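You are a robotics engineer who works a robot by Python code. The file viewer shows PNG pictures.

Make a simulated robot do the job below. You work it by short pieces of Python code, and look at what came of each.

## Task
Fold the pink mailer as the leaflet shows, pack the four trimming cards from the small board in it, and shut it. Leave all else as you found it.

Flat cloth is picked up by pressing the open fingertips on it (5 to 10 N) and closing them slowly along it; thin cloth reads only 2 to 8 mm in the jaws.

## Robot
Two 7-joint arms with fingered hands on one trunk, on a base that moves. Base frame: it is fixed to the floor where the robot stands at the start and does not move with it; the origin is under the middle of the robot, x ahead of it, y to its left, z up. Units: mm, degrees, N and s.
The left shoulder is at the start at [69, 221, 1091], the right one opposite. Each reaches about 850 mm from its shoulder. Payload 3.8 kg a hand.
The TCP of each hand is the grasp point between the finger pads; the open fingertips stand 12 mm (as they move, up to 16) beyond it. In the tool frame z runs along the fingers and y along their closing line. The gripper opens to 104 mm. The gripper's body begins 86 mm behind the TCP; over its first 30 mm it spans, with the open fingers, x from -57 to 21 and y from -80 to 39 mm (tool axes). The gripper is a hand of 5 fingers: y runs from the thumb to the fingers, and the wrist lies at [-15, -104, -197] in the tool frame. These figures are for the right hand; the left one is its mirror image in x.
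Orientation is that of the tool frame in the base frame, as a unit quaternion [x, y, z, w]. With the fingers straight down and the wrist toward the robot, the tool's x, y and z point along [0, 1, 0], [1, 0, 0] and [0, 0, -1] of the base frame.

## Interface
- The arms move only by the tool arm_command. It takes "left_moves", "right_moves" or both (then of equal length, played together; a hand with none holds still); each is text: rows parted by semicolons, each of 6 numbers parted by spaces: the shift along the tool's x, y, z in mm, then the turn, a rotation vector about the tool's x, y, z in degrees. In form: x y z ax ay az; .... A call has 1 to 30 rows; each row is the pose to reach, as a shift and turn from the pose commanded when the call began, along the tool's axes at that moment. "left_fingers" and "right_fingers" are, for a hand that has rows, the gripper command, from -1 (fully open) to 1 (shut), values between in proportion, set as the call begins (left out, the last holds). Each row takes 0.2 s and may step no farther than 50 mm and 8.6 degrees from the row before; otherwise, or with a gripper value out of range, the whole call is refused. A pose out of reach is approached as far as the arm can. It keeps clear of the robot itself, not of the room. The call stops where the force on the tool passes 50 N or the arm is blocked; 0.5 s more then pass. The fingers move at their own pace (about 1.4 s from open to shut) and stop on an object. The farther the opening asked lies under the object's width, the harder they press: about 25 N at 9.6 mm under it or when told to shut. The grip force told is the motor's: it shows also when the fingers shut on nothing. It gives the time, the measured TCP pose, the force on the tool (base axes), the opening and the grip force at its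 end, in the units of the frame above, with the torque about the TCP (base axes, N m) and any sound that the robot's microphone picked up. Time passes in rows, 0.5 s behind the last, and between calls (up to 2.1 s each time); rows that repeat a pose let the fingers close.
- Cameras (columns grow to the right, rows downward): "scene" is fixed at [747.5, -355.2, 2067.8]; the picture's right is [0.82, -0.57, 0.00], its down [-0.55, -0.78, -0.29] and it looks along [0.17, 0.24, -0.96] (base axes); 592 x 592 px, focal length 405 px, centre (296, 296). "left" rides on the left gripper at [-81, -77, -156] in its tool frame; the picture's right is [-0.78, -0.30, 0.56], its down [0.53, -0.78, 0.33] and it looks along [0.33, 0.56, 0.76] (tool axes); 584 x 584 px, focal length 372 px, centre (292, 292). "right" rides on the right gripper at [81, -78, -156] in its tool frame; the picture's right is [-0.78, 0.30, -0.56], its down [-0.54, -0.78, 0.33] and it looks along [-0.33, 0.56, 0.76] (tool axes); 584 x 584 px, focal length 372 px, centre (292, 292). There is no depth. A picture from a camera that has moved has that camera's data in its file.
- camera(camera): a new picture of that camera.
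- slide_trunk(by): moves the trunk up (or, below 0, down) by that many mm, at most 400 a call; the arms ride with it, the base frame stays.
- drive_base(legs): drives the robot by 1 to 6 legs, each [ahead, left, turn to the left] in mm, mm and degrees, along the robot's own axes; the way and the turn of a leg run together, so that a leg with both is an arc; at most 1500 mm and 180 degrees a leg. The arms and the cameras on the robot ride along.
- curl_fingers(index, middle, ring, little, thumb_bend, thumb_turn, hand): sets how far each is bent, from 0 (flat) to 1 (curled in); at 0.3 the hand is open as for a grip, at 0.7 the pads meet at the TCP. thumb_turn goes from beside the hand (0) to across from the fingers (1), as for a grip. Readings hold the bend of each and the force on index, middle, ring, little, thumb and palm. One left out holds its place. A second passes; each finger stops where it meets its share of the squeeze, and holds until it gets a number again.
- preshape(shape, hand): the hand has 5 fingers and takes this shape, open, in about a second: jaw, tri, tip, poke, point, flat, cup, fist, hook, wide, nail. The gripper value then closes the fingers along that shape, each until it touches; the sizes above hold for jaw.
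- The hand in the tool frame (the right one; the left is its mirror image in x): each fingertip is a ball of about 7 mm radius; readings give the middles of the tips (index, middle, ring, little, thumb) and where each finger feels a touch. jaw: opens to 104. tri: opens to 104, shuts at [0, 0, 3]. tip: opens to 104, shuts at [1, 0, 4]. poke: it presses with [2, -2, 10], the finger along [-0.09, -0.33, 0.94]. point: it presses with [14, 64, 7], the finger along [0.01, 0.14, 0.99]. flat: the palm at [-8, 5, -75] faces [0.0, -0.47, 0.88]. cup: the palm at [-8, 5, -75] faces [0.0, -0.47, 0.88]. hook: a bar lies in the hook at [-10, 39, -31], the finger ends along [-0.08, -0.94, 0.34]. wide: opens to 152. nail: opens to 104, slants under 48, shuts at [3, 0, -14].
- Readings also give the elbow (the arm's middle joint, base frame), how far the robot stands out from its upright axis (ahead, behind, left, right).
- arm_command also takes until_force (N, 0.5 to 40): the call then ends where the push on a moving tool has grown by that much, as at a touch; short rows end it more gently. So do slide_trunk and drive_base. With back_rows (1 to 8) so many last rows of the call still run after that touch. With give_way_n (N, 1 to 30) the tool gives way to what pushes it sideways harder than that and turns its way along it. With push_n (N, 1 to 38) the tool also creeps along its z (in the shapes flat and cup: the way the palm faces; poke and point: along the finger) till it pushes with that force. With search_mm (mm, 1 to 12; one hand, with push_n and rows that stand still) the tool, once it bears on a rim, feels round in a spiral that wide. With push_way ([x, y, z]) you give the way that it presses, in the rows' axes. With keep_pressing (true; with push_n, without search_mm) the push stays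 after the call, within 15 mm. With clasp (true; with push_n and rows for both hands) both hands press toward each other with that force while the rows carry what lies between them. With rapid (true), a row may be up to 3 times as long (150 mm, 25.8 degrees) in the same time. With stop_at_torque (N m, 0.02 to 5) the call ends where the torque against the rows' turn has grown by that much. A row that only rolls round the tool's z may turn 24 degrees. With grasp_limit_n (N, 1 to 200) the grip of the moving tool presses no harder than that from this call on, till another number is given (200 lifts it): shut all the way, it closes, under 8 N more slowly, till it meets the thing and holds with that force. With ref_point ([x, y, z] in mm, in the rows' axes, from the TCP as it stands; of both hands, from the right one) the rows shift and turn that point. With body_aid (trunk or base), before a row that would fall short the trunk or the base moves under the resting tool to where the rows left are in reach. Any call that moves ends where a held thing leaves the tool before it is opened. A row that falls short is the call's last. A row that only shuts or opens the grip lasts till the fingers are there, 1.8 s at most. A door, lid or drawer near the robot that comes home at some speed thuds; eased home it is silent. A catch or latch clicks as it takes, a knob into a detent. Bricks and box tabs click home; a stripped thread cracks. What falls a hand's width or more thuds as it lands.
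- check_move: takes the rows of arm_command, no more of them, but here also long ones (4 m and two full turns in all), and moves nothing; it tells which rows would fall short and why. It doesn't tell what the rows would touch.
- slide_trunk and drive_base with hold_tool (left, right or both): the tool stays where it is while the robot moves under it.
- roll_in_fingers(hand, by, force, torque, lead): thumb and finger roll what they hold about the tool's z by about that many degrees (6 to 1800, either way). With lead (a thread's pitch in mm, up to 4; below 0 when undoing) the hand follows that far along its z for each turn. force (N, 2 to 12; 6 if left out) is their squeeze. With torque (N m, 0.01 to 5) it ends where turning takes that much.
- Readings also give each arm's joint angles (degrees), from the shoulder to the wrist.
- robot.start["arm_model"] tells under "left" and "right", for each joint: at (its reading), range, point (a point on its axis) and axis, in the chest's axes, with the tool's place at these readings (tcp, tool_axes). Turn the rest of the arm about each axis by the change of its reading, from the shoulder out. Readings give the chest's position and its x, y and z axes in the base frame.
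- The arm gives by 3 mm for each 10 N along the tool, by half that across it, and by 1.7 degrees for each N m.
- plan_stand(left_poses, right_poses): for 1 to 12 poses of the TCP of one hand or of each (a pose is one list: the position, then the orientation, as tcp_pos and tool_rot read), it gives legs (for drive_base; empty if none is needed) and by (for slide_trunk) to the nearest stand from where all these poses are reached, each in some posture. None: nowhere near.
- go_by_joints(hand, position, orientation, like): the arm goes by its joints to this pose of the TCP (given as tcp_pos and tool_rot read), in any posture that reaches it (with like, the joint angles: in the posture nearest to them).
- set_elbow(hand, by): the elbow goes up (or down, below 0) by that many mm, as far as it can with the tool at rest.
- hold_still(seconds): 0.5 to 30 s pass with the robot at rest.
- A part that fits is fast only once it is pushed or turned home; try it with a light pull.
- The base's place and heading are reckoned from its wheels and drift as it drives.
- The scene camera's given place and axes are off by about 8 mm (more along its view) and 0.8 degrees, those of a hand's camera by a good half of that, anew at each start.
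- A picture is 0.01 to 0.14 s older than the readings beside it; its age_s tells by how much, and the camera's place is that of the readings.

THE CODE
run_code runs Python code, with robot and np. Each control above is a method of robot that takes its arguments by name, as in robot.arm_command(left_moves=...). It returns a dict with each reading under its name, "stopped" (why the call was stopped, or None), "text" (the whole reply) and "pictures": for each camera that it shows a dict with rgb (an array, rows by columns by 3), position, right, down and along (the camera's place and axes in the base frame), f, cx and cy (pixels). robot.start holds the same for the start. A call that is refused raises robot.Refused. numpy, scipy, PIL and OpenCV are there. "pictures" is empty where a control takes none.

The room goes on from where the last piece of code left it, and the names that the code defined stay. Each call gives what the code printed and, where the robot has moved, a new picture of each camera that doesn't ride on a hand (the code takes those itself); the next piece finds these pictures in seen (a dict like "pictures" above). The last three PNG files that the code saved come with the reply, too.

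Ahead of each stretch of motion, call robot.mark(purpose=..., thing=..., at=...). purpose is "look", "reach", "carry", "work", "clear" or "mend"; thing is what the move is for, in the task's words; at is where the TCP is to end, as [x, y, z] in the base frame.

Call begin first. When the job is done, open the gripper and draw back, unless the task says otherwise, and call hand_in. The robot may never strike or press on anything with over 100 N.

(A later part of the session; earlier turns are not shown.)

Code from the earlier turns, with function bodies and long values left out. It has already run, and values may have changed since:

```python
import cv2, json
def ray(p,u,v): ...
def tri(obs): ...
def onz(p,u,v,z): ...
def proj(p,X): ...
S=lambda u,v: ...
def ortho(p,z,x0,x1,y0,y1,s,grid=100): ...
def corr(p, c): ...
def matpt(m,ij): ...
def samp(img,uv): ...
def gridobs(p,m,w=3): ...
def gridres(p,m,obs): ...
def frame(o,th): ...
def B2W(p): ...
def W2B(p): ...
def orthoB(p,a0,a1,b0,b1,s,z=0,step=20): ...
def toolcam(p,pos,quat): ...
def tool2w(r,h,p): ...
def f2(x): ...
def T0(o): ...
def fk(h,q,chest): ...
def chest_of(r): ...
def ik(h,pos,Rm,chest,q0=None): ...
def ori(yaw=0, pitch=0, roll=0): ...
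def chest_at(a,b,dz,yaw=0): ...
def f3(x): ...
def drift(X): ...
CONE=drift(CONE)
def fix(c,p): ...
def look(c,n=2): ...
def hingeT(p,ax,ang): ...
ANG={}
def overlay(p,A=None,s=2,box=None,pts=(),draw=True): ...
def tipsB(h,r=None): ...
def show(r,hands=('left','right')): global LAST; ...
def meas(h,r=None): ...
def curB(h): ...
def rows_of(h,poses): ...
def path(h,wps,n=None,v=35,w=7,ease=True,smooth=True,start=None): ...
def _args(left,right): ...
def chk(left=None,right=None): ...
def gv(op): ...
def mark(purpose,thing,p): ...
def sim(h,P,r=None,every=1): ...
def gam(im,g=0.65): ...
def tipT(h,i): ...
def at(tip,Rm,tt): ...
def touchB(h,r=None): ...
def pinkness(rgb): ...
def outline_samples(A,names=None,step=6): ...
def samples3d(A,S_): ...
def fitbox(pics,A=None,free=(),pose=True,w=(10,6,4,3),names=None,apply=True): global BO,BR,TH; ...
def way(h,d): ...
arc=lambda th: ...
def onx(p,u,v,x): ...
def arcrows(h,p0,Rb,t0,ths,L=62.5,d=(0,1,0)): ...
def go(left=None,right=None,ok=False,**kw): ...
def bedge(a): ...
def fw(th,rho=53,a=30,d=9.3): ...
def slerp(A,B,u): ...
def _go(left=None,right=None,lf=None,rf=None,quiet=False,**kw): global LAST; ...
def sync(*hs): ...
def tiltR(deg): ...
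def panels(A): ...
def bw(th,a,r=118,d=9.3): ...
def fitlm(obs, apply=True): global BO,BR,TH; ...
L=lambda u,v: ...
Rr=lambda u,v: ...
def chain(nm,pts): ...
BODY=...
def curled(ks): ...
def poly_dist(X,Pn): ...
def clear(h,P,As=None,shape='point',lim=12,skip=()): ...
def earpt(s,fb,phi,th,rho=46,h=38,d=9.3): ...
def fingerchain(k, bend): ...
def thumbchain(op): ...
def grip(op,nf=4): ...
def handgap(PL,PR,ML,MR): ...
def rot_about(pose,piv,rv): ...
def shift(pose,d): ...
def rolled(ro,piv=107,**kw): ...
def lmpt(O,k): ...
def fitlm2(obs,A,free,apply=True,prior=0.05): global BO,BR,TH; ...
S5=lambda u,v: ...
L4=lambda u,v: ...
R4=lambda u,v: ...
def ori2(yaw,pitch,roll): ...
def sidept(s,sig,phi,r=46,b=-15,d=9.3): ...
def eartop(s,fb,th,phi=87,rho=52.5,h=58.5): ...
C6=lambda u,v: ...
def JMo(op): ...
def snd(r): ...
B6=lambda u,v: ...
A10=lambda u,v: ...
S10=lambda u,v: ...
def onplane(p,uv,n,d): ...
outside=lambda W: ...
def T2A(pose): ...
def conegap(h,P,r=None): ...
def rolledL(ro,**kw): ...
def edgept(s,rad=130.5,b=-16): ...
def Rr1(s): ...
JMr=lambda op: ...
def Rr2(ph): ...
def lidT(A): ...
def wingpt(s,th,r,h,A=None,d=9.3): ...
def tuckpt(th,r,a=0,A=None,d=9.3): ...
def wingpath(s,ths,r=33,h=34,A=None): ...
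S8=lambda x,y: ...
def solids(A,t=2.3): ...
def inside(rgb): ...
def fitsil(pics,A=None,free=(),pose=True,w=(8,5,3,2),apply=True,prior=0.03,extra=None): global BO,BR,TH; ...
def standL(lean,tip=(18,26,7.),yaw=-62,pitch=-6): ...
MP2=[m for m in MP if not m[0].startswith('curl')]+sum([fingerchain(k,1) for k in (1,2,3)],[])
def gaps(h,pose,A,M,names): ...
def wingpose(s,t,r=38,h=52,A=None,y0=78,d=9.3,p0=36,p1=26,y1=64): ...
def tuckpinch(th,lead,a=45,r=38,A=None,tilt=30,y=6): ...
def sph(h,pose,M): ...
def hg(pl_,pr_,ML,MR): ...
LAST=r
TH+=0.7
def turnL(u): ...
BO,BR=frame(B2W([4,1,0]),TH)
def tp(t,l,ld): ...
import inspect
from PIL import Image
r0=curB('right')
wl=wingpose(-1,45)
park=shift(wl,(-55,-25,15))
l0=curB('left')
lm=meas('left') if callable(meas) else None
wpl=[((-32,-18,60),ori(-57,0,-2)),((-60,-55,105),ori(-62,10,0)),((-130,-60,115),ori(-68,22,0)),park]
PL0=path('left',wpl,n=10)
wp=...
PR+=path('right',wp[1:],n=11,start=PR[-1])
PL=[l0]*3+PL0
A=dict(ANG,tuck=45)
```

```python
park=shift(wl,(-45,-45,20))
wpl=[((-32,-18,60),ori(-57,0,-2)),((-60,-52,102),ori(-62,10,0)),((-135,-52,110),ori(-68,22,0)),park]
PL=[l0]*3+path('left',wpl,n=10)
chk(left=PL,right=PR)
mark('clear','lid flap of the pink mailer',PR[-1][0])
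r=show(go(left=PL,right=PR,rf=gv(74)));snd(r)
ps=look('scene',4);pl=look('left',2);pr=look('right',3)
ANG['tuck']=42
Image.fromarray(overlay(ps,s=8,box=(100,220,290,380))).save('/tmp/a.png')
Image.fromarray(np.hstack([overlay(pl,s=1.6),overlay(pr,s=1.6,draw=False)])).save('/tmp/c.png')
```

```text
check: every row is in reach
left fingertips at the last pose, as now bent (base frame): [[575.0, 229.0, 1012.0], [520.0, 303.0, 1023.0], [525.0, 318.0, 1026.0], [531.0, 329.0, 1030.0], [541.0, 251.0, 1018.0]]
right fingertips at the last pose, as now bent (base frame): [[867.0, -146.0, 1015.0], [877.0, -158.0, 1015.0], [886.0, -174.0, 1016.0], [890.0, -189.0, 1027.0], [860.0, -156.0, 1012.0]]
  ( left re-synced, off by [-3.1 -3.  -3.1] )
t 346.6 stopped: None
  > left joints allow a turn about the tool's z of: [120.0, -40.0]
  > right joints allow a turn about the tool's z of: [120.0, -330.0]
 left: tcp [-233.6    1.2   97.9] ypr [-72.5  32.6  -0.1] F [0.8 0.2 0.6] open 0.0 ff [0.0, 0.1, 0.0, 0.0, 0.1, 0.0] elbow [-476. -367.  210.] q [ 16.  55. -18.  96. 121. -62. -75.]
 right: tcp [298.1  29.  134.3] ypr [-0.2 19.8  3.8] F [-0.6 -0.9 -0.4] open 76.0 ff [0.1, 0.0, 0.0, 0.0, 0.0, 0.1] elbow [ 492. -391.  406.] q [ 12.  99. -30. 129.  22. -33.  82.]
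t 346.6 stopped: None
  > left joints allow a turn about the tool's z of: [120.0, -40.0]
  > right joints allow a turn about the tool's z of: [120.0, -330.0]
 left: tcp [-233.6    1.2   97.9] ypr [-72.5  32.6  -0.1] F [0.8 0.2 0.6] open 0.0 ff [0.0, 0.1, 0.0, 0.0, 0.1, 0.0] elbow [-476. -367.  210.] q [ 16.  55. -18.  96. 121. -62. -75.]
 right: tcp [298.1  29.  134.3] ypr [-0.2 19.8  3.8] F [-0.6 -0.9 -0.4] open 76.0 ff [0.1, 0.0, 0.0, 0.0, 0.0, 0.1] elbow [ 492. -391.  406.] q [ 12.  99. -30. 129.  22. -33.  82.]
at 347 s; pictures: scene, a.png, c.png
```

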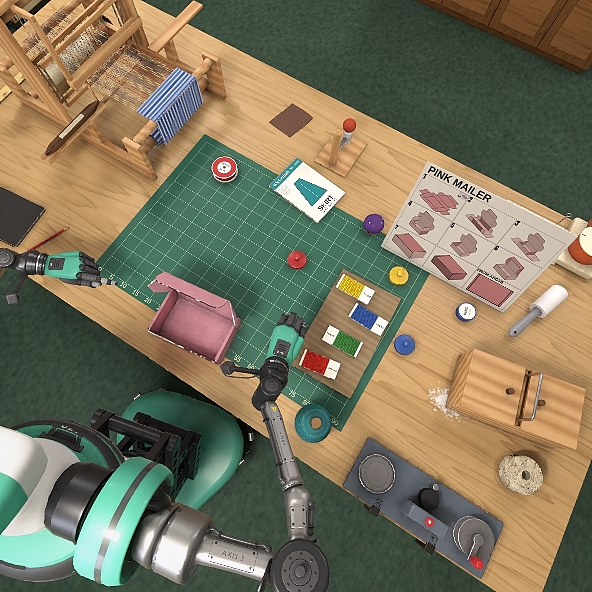

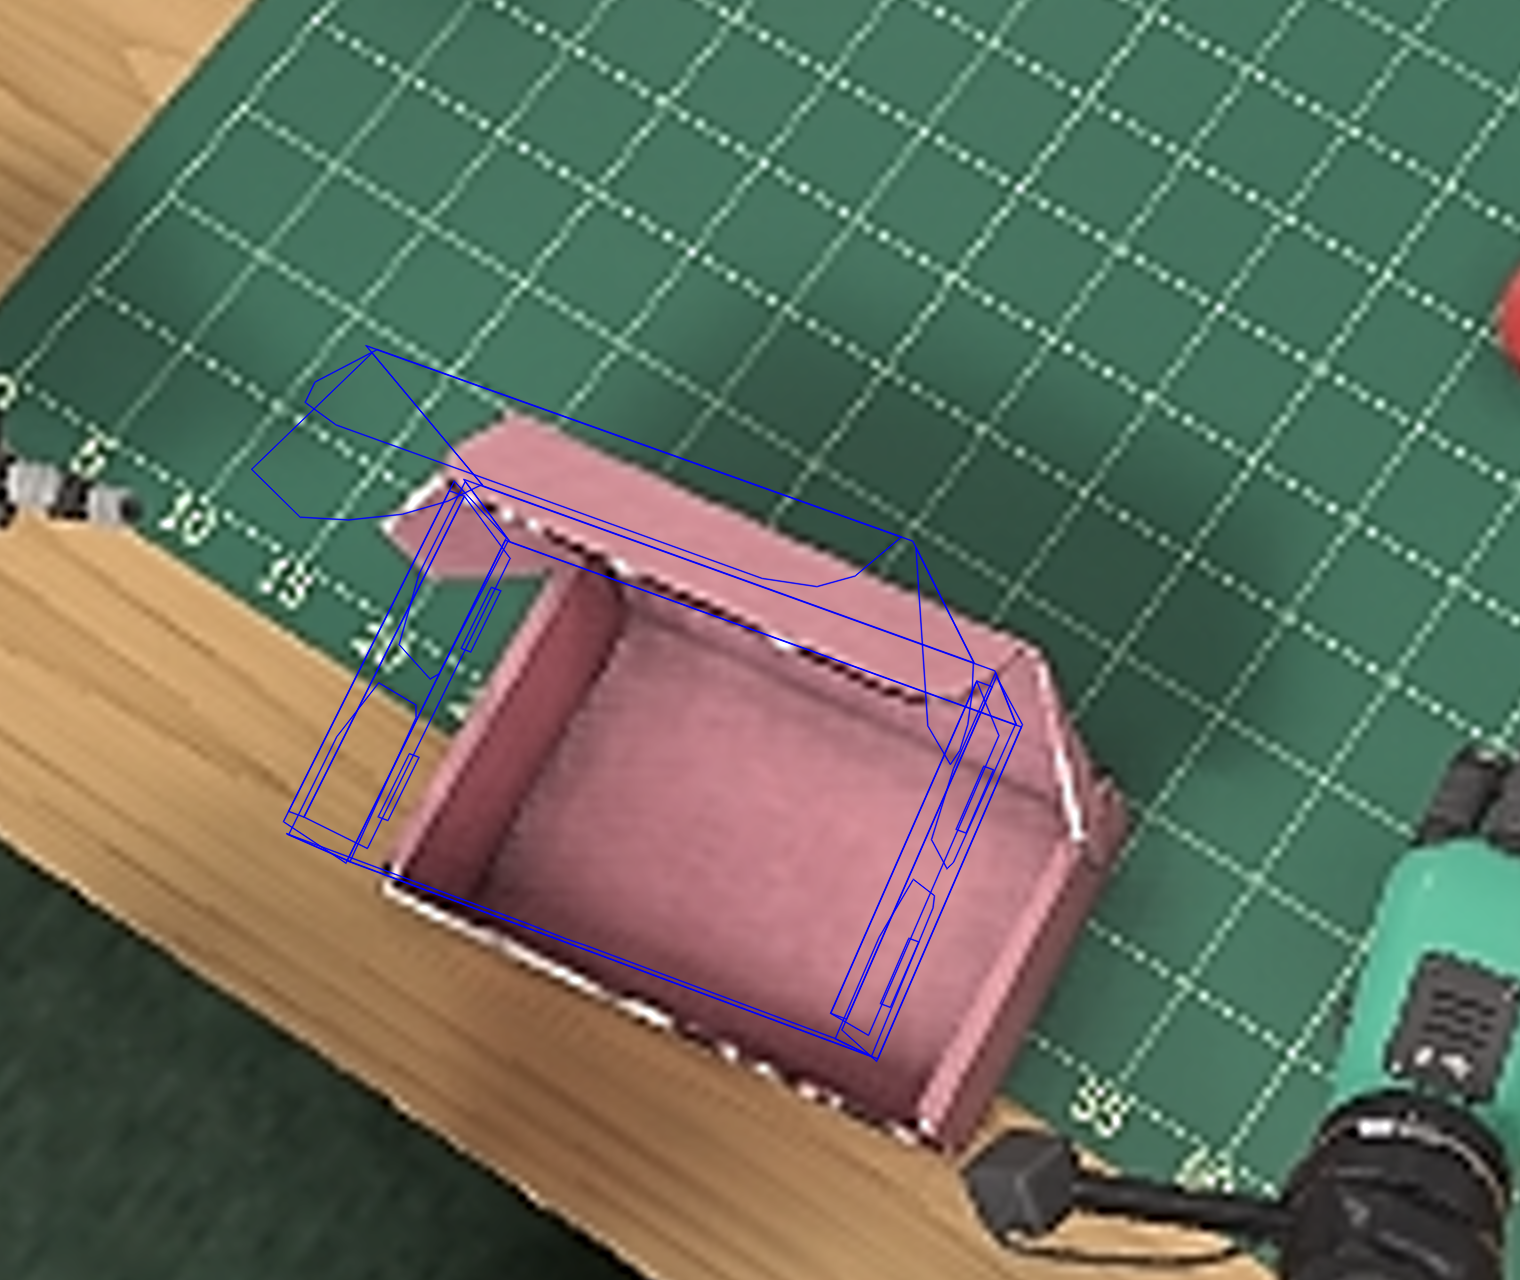

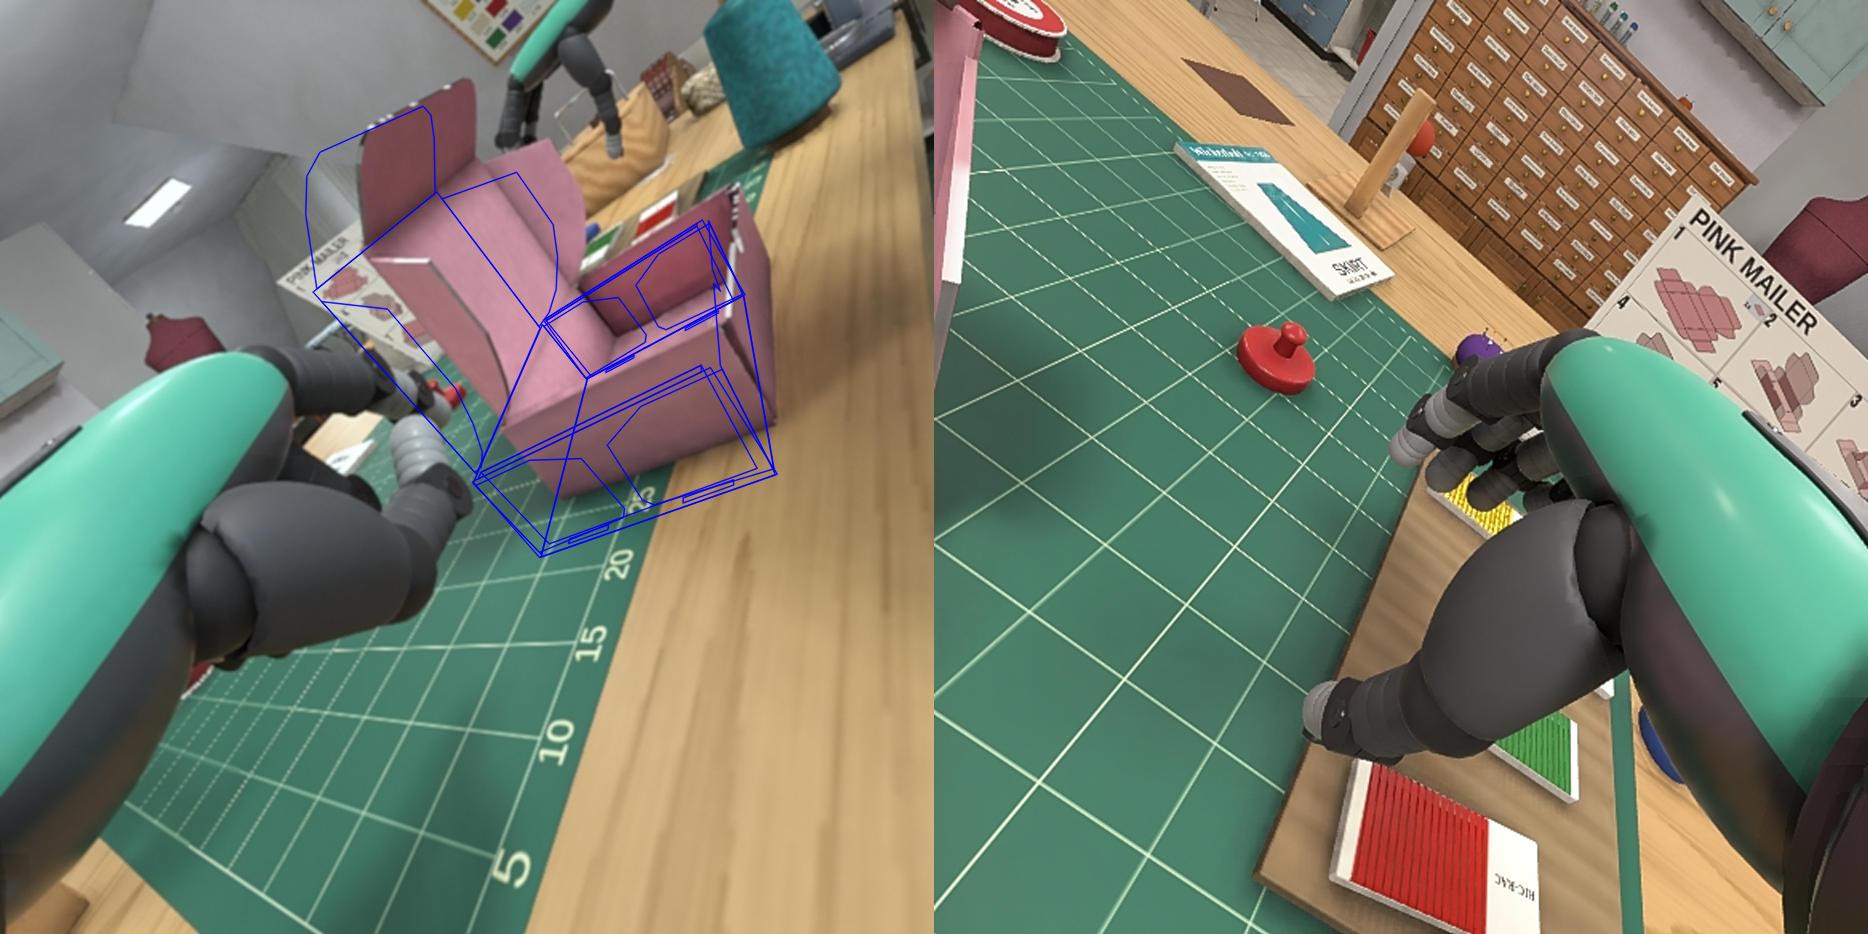

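```python
BO_old,BR_old=BO.copy(),BR.copy()
CARDW={k:B2W(np.array(v+(18,),float)) for k,v in dict(red=(421,8),green=(461,94),blue=(513,184),yellow=(448,261)).items()}
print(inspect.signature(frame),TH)
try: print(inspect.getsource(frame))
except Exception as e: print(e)
# corners of the front wall top in the scene crop
def cr(x,y): return (100+x/8,220+y/8)
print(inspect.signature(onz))
for n,(x,y) in dict(FL=(388,885),FR=(935,1143)).items():
    print(n,W2B(onz(ps,cr(x,y),BO[2]+62)).round(1))
```

```text
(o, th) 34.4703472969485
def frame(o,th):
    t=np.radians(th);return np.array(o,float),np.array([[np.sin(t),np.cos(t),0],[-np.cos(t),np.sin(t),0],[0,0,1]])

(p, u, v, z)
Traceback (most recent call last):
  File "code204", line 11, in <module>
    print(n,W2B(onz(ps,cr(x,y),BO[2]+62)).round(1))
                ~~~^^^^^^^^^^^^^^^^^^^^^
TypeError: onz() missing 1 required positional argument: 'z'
at 347 s; pictures: none, as the robot has not moved
```

```python
FL=W2B(onz(ps,*cr(388,885),BO[2]+62));FR=W2B(onz(ps,*cr(935,1143),BO[2]+62));print(FL,FR,np.linalg.norm(FR-FL))
u=(FR-FL)/np.linalg.norm(FR-FL);yaw=np.degrees(np.arctan2(u[1],u[0]));v=np.array([-u[1],u[0],0]);c=(FL+FR)/2+v*72;c[2]=0;print(yaw,c)
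TH=TH+yaw;BO,BR=frame(B2W(c),TH)
ANG['tuck']=48
print(fitsil([ps,pl],ANG,free=('tuck','lid','wL','wR','back'),pose=True))
print(ANG,BO,TH)
Image.fromarray(overlay(ps,s=8,box=(100,220,290,380))).save('/tmp/a.png')
Image.fromarray(np.hstack([overlay(pl,s=1.6),overlay(pr,s=1.6)])).save('/tmp/c.png')
```

```text
[-63.08 -75.77  62.  ] [152.49 -92.71  62.  ] 216.23655350675577
-4.493382907589957 [ 50.34 -12.46   0.  ]
sil [-3.5  0.7  0.1] {'tuck': 45.4, 'lid': 0.5, 'wL': 56.6, 'wR': 49.6, 'back': 88.9} n [369, 206] med 0.36
[-3.47  0.73  0.06 45.35  0.49 56.64 49.56 88.89]
{'front': 86, 'efL': 90, 'efR': 90, 'tilt': 0, 'piv': 0, 'roll': 0, 'back': 88.89345124961496, 'lid': 0.49033179579586583, 'wL': 56.64120917915686, 'ebL': 90, 'ebR': 90, 'wR': 49.5614227852354, 'lift': 0, 'sR': 90, 'sL': 90, 'iL': 180, 'iR': 180, 'tuck': 45.35415452546343} [689.79  32.22 882.4 ] 30.03768014031781
at 347 s; pictures: a.png, c.png
```

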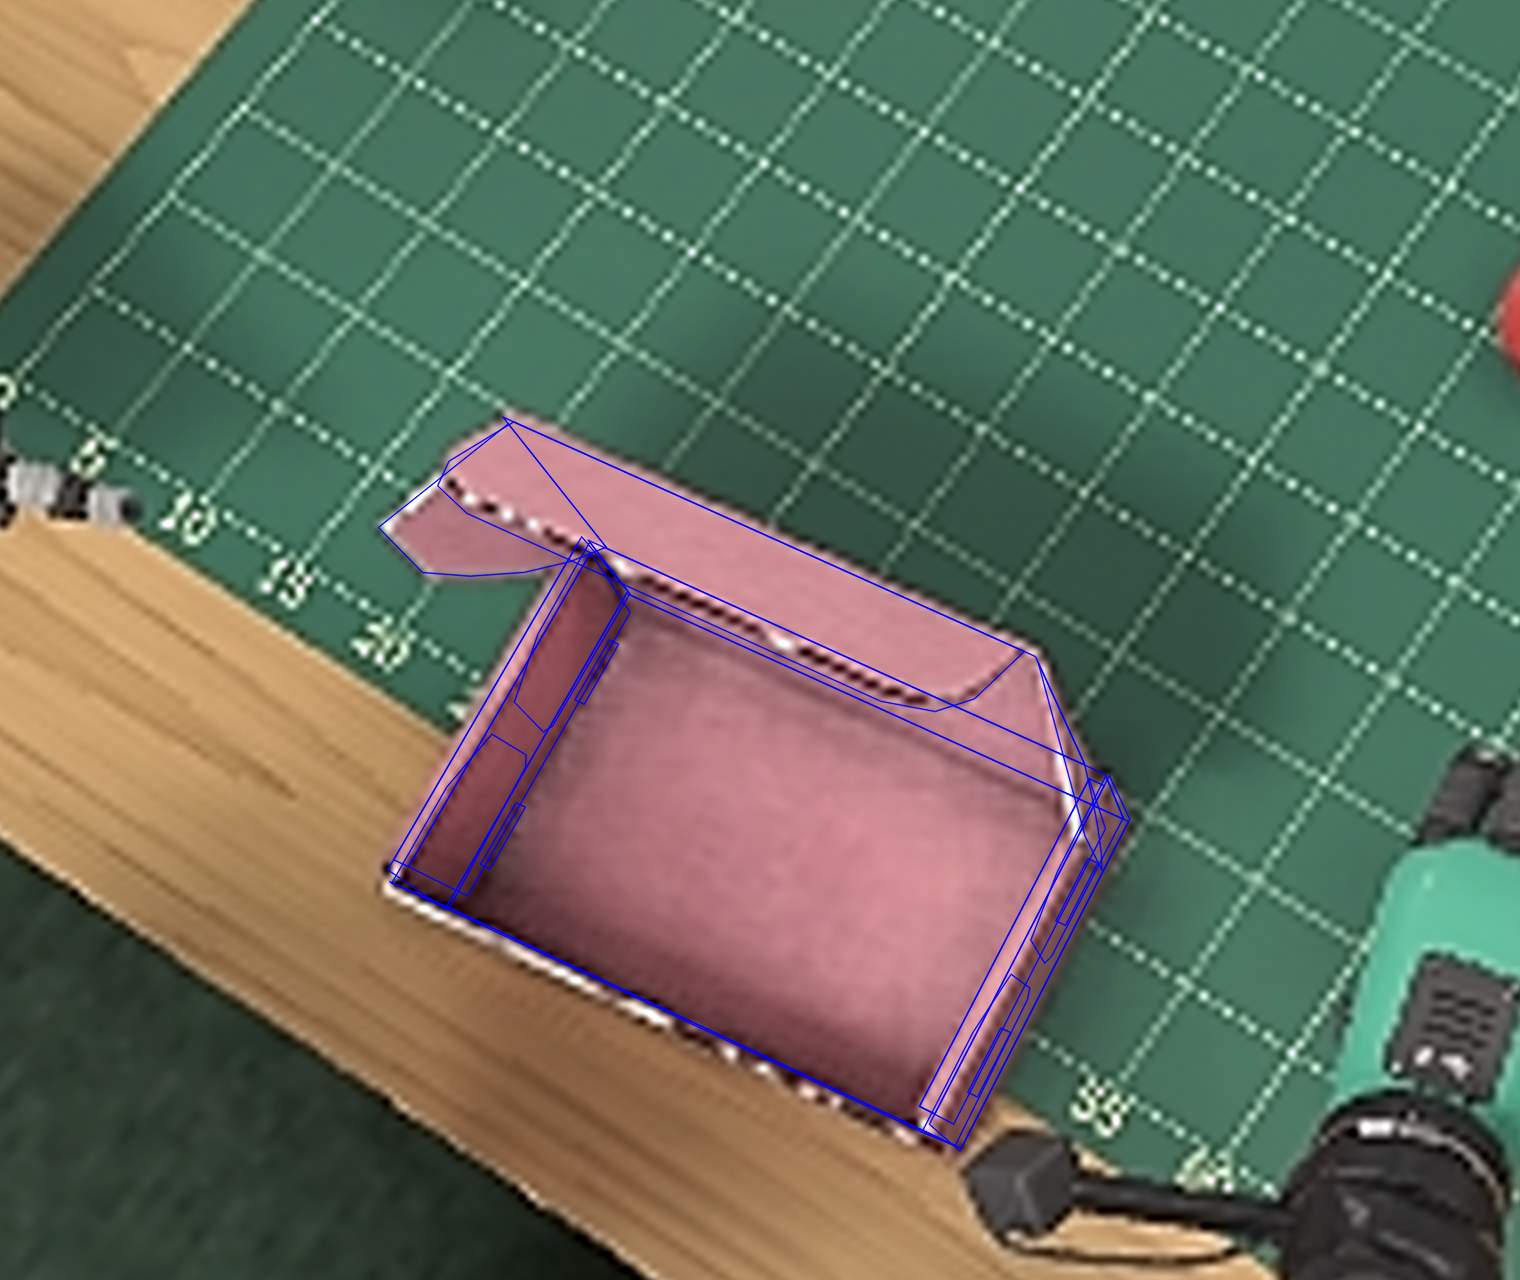

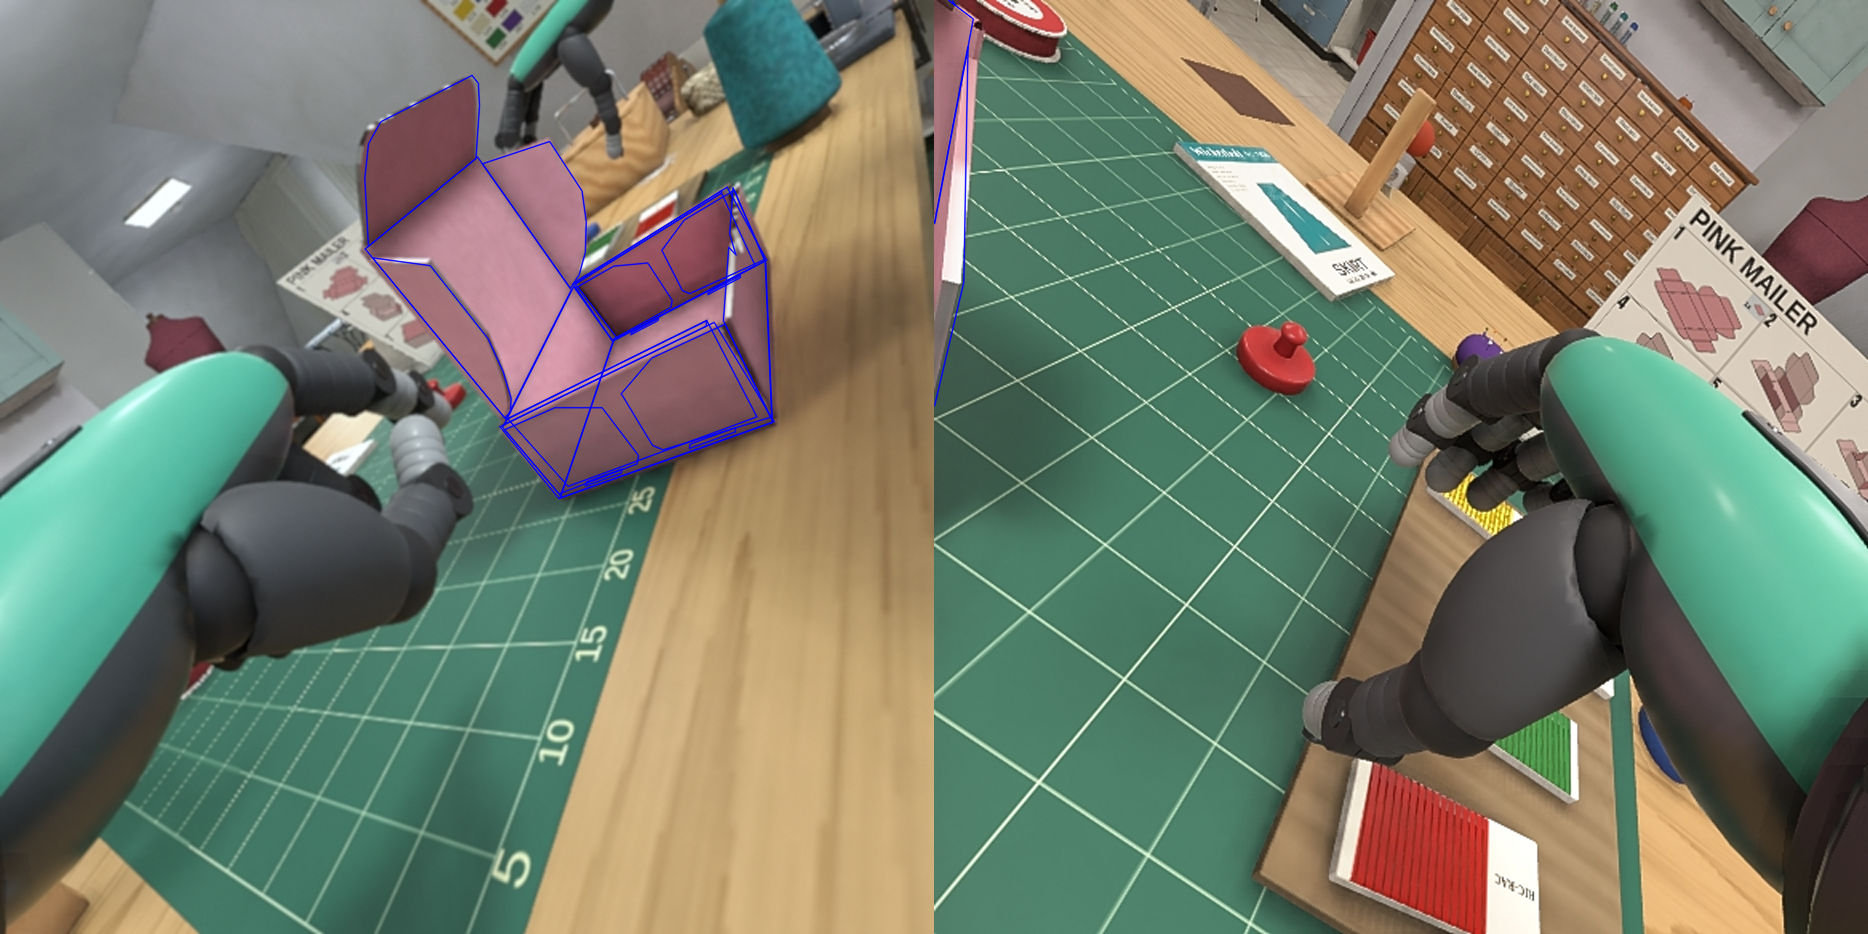

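```python
im=overlay(pr,s=7,box=(190,400,460,584),draw=False)
for x in range(190,460,10):
    cv2.line(im,((x-190)*7,0),((x-190)*7,8),(255,255,0),1);cv2.putText(im,str(x),((x-190)*7-12,22),0,0.42,(255,255,0),1)
for y in range(400,584,10):
    cv2.line(im,(0,(y-400)*7),(8,(y-400)*7),(255,255,0),1);cv2.putText(im,str(y),(10,(y-400)*7+4),0,0.42,(255,255,0),1)
Image.fromarray(im).save('/tmp/a.png')
im=overlay(ps,s=11,box=(280,260,410,405),draw=False)
Image.fromarray(im).save('/tmp/b.png')
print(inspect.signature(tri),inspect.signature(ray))
```

```text
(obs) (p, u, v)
at 347 s; pictures: a.png, b.png
```

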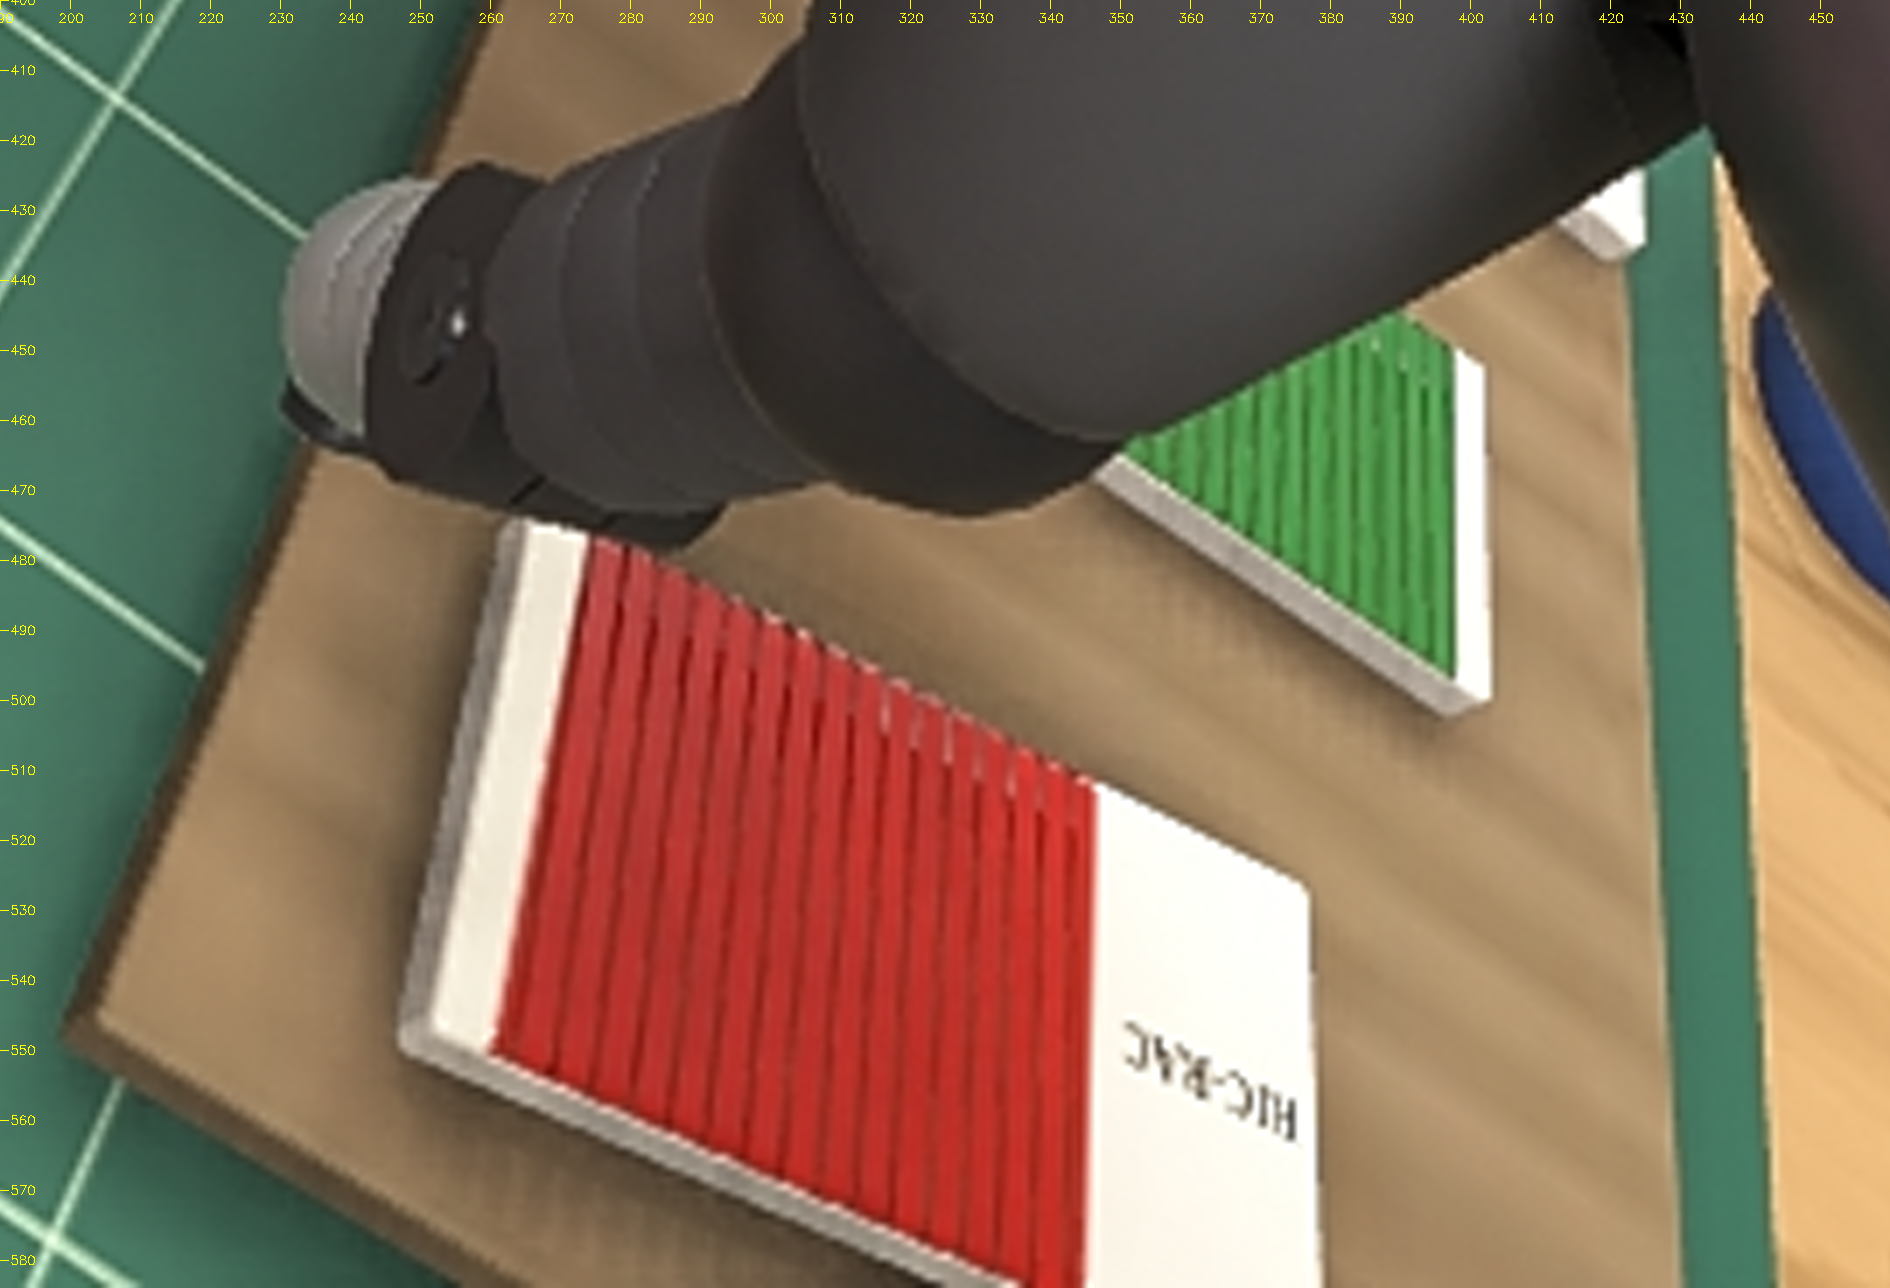

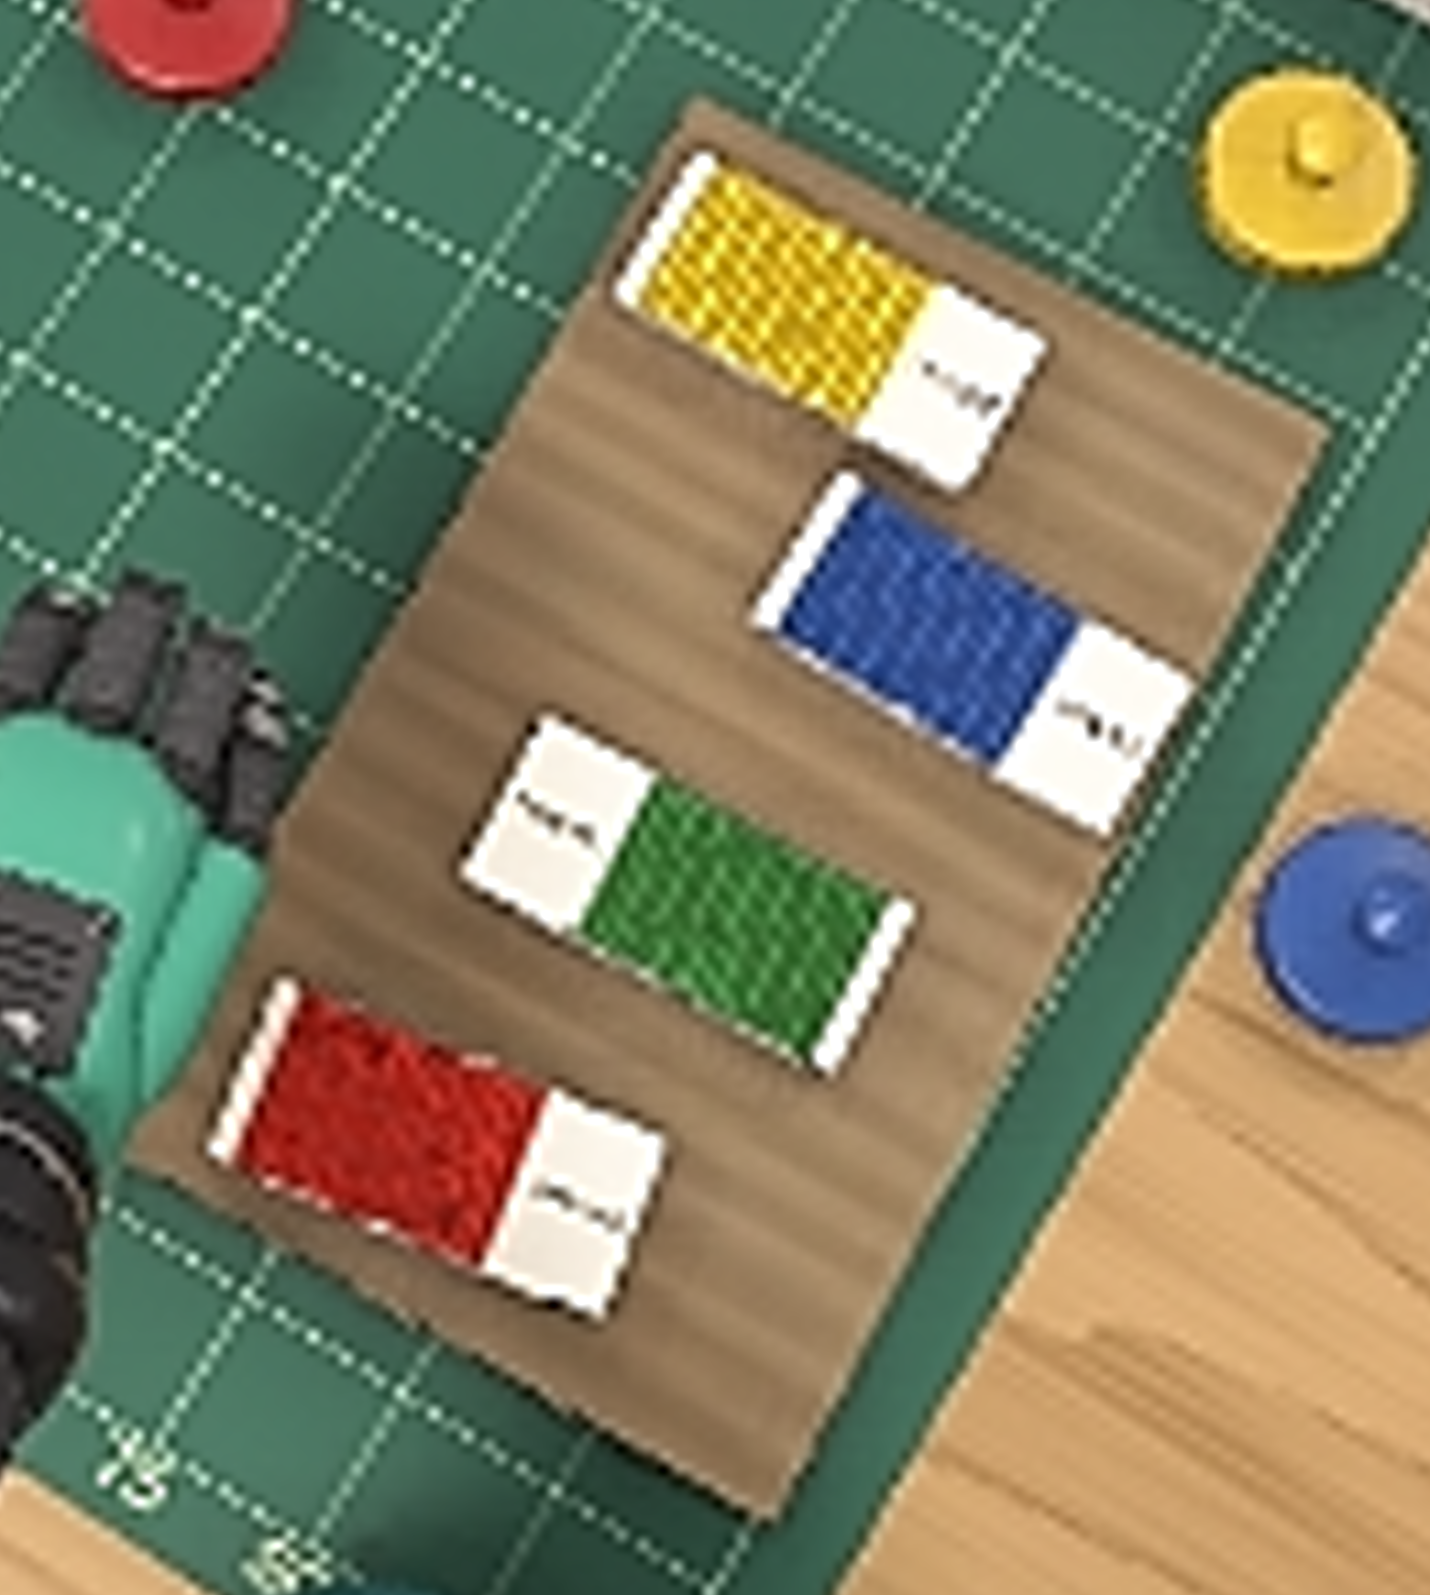

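```python
def R7(x,y): return (190+x/7,400+y/7)
def S11(x,y): return (280+x/11,260+y/11)
def vh(p,bot,top,zb):
    B_=onz(p,*bot,BO[2]+zb);best=None
    for h in np.arange(0,30,0.1):
        e=np.linalg.norm(proj(p,B_+[0,0,h])[0]-top)
        if best is None or e<best[0]: best=(e,h)
    return W2B(B_).round(1),round(best[1],1),round(best[0],2)
print('board',vh(pr,R7(60,1036),R7(96,1014),-2.6))
for zb in (5,8):
    print('red',vh(pr,R7(397,1045),R7(433,1027),zb));print('green',vh(pr,R7(1448,719),R7(1493,699),zb));print('blue',vh(pr,R7(1612,262),R7(1647,243),zb))
for n,(a_,b_) in dict(boardFL=((96,1014),(122,1158)),redFL=((433,1027),(207,1152)),redBR=((1309,886),(667,1137)),greenFR=((1493,699),(833,1079)),greenBR=((1483,365),(917,905)),blueFR=((1647,243),(1108,836))).items():
    X=tri([(pr,*R7(*a_)),(ps,*S11(*b_))]);print(n,W2B(X if not isinstance(X,tuple) else X[0]).round(1),X[1] if isinstance(X,tuple) else '')
```

```text
board (array([290.7,  14. ,  -2.6]), np.float64(7.5), np.float64(0.5))
red (array([320.1,  22.2,   5. ]), np.float64(6.6), np.float64(0.34))
green (array([461.4, 110.2,   5. ]), np.float64(8.2), np.float64(0.31))
blue (array([505.9, 202.2,   5. ]), np.float64(7.6), np.float64(0.19))
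red (array([318.6,  21. ,   8. ]), np.float64(6.5), np.float64(0.34))
green (array([458.2, 108.1,   8. ]), np.float64(8.1), np.float64(0.31))
blue (array([502.2, 198.9,   8. ]), np.float64(7.5), np.float64(0.19))
boardFL [295.2  16.3  -5.8] [1.7, 1.7]
redFL [317.1  21.5  16.4] [1.1, 1.1]
redBR [424.9  74.8  16. ] [1.5, 1.5]
greenFR [458.1 108.3  16.1] [0.0, 0.0]
greenBR [462.1 159.7  14.6] [1.5, 1.5]
blueFR [501.1 198.9  16.2] [0.5, 0.5]
at 347 s; pictures: none, as the robot has not moved
```

```python
C4=dict(red=[(207,1152),(606,1319),(667,1137),(280,976)],green=[(459,874),(833,1079),(917,905),(546,711)],blue=[(751,619),(1108,836),(1193,682),(846,468)],yellow=[(613,294),(960,494),(1049,341),(703,148)])
CARD={}
for k,v in C4.items():
    X=np.array([W2B(onz(ps,*S11(*q),BO[2]+14.5)) for q in v]);d=(X[1]-X[0]+X[2]-X[3])/2;w=(X[3]-X[0]+X[2]-X[1])/2
    CARD[k]=(X.mean(0),np.degrees(np.arctan2(d[1],d[0])));print(k,X.mean(0).round(1),round(CARD[k][1],1),np.linalg.norm(d).round(1),np.linalg.norm(w).round(1))
for n,q in dict(redFL=(433,1027),redBR=(1309,886),greenFR=(1493,699),greenBR=(1483,365),blueFR=(1647,243)).items(): print(n,W2B(onz(pr,*R7(*q),BO[2]+14.5)).round(1))
print('scene',[W2B(onz(ps,*S11(*q),BO[2]+14.5)).round(1) for q in [(207,1152),(667,1137),(833,1079),(917,905),(1108,836)]])
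print('cone',W2B(CONE).round(),'edge',bedge(-107),bedge(107))
for k,(c,y) in CARD.items():
    P=path('right',[((c[0],c[1],70),ori(y,3,0)),((c[0],c[1],16),ori(y,3,0))]);print(k);sim('right',P,every=99);conegap('right',P);chk(right=P)
print(LAST['right_fingertips'])
```

```text
red [371.   49.7  14.5] 1.9 110.4 50.1
green [404.4 139.   14.5] -4.3 111.1 51.6
blue [449.5 232.5  14.5] -8.4 110.0 50.4
yellow [378.8 304.3  14.5] -6.8 109.6 51.4
redFL [318.4  21.2  14.5]
redBR [426.7  74.2  14.5]
greenFR [459.8 109.5  14.5]
greenBR [462.8 158.4  14.5]
blueFR [503.4 200.2  14.5]
scene [array([316.5,  22.8,  14.5]), array([424.3,  76.5,  14.5]), array([458.2, 108.7,  14.5]), array([461.3, 161. ,  14.5]), array([501. , 199.8,  14.5])]
cone [ 416. -107.  155.] edge -136.65695987952083 -164.96678258235016
red
1 [283.  58. 131.] 0.0 [ 12. 105. -32. 125.  26. -26.  82.] elbow [ 468. -352.  436.] d 339
7 [371.  50.  16.] 0.0 [-30. 108.  -8. 105.  38. -15.  74.] elbow [ 455. -297.  432.] d 424
cone gap [89, 74, 61, 50, 40, 19, -1]
check: every row is in reach
right fingertips at the last pose, as now bent (base frame): [[951.0, -236.0, 897.0], [961.0, -250.0, 897.0], [970.0, -265.0, 901.0], [977.0, -276.0, 915.0], [879.0, -288.0, 894.0]]
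green
1 [281.  77. 134.] 0.0 [  9. 100. -27. 122.  31. -28.  75.] elbow [ 471. -344.  413.] d 352
9 [404. 139.  16.] 0.0 [ 21.  65. -25.  83.  55. -45.  19.] elbow [ 436. -301.  256.] d 505
cone gap [93, 86, 80, 75, 74, 66, 54, 36, 16]
check: every row is in reach
right fingertips at the last pose, as now bent (base frame): [[1048.0, -224.0, 897.0], [1056.0, -239.0, 897.0], [1063.0, -255.0, 901.0], [1070.0, -267.0, 915.0], [970.0, -268.0, 894.0]]
blue
1 [281.  88. 134.] 0.0 [ 10.  96. -25. 120.  34. -30.  69.] elbow [ 472. -342.  393.] d 362
11 [450. 233.  16.] 0.0 [ 52.  47. -35.  42.  57. -45.  -2.] elbow [ 366. -199.  254.] d 600
cone gap [92, 85, 85, 83, 73, 64, 58, 54, 50, 40, 28]
check: every row is in reach
right fingertips at the last pose, as now bent (base frame): [[1153.0, -219.0, 897.0], [1160.0, -235.0, 897.0], [1166.0, -251.0, 901.0], [1172.0, -264.0, 915.0], [1073.0, -258.0, 893.0]]
yellow
1 [268.  97. 135.] 0.0 [ 15.  89. -28. 119.  36. -34.  62.] elbow [ 472. -337.  363.] d 365
12 [379. 304.  16.] 12.2 [ 70.  26. -28.  11.  45. -37. -13.] elbow [ 274. -128.  295.] d 623
cone gap [95, 95, 85, 72, 63, 59, 65, 82, 113, 131, 121, 110]
check: right hand would fall short: row 11, 12 (row 11: the arm is stretched; short by 23.0 mm and 0.0 degrees; the last pose is in reach with the trunk moved by -150.0 mm; with body_aid the robot looks for a place from which the rows are in reach)
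right fingertips at the last pose, as now bent (base frame): [[1179.0, -121.0, 896.0], [1187.0, -136.0, 896.0], [1193.0, -152.0, 900.0], [1199.0, -165.0, 915.0], [1100.0, -162.0, 893.0]]
[[6.4, 44.2, 4.1], [-10.9, 45.4, 3.7], [-28.5, 46.0, 0.2], [-42.4, 45.7, -14.6], [0.3, -45.1, 3.0]]
at 347 s; pictures: scene
```

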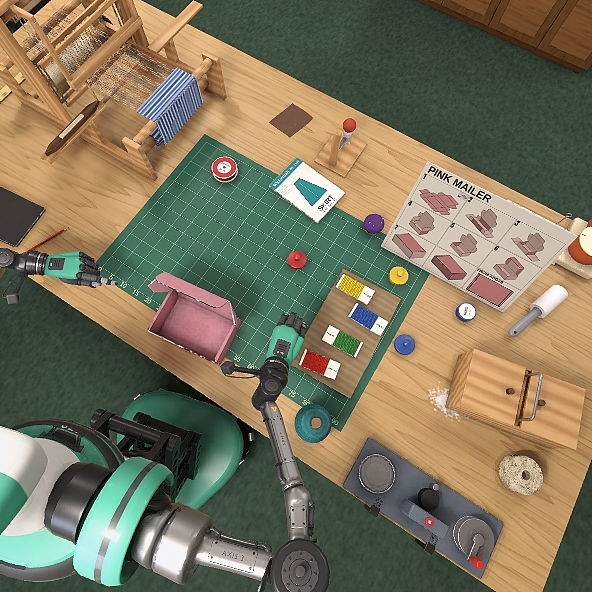

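```python
im=overlay(ps,s=10,box=(240,350,345,455),pts=[CONE],draw=False)
im2=overlay(pl,s=6,box=(420,0,584,175),pts=[CONE],draw=False)
Image.fromarray(np.hstack([im,im2[:1050]])).save('/tmp/a.png')
print(CONE,proj(pl,CONE),proj(ps,CONE))
```

```text
[ 805.34 -381.05 1037.9 ] [[456.77  -6.11]] [[315.32 422.57]]
at 347 s; pictures: none, as the robot has not moved
```

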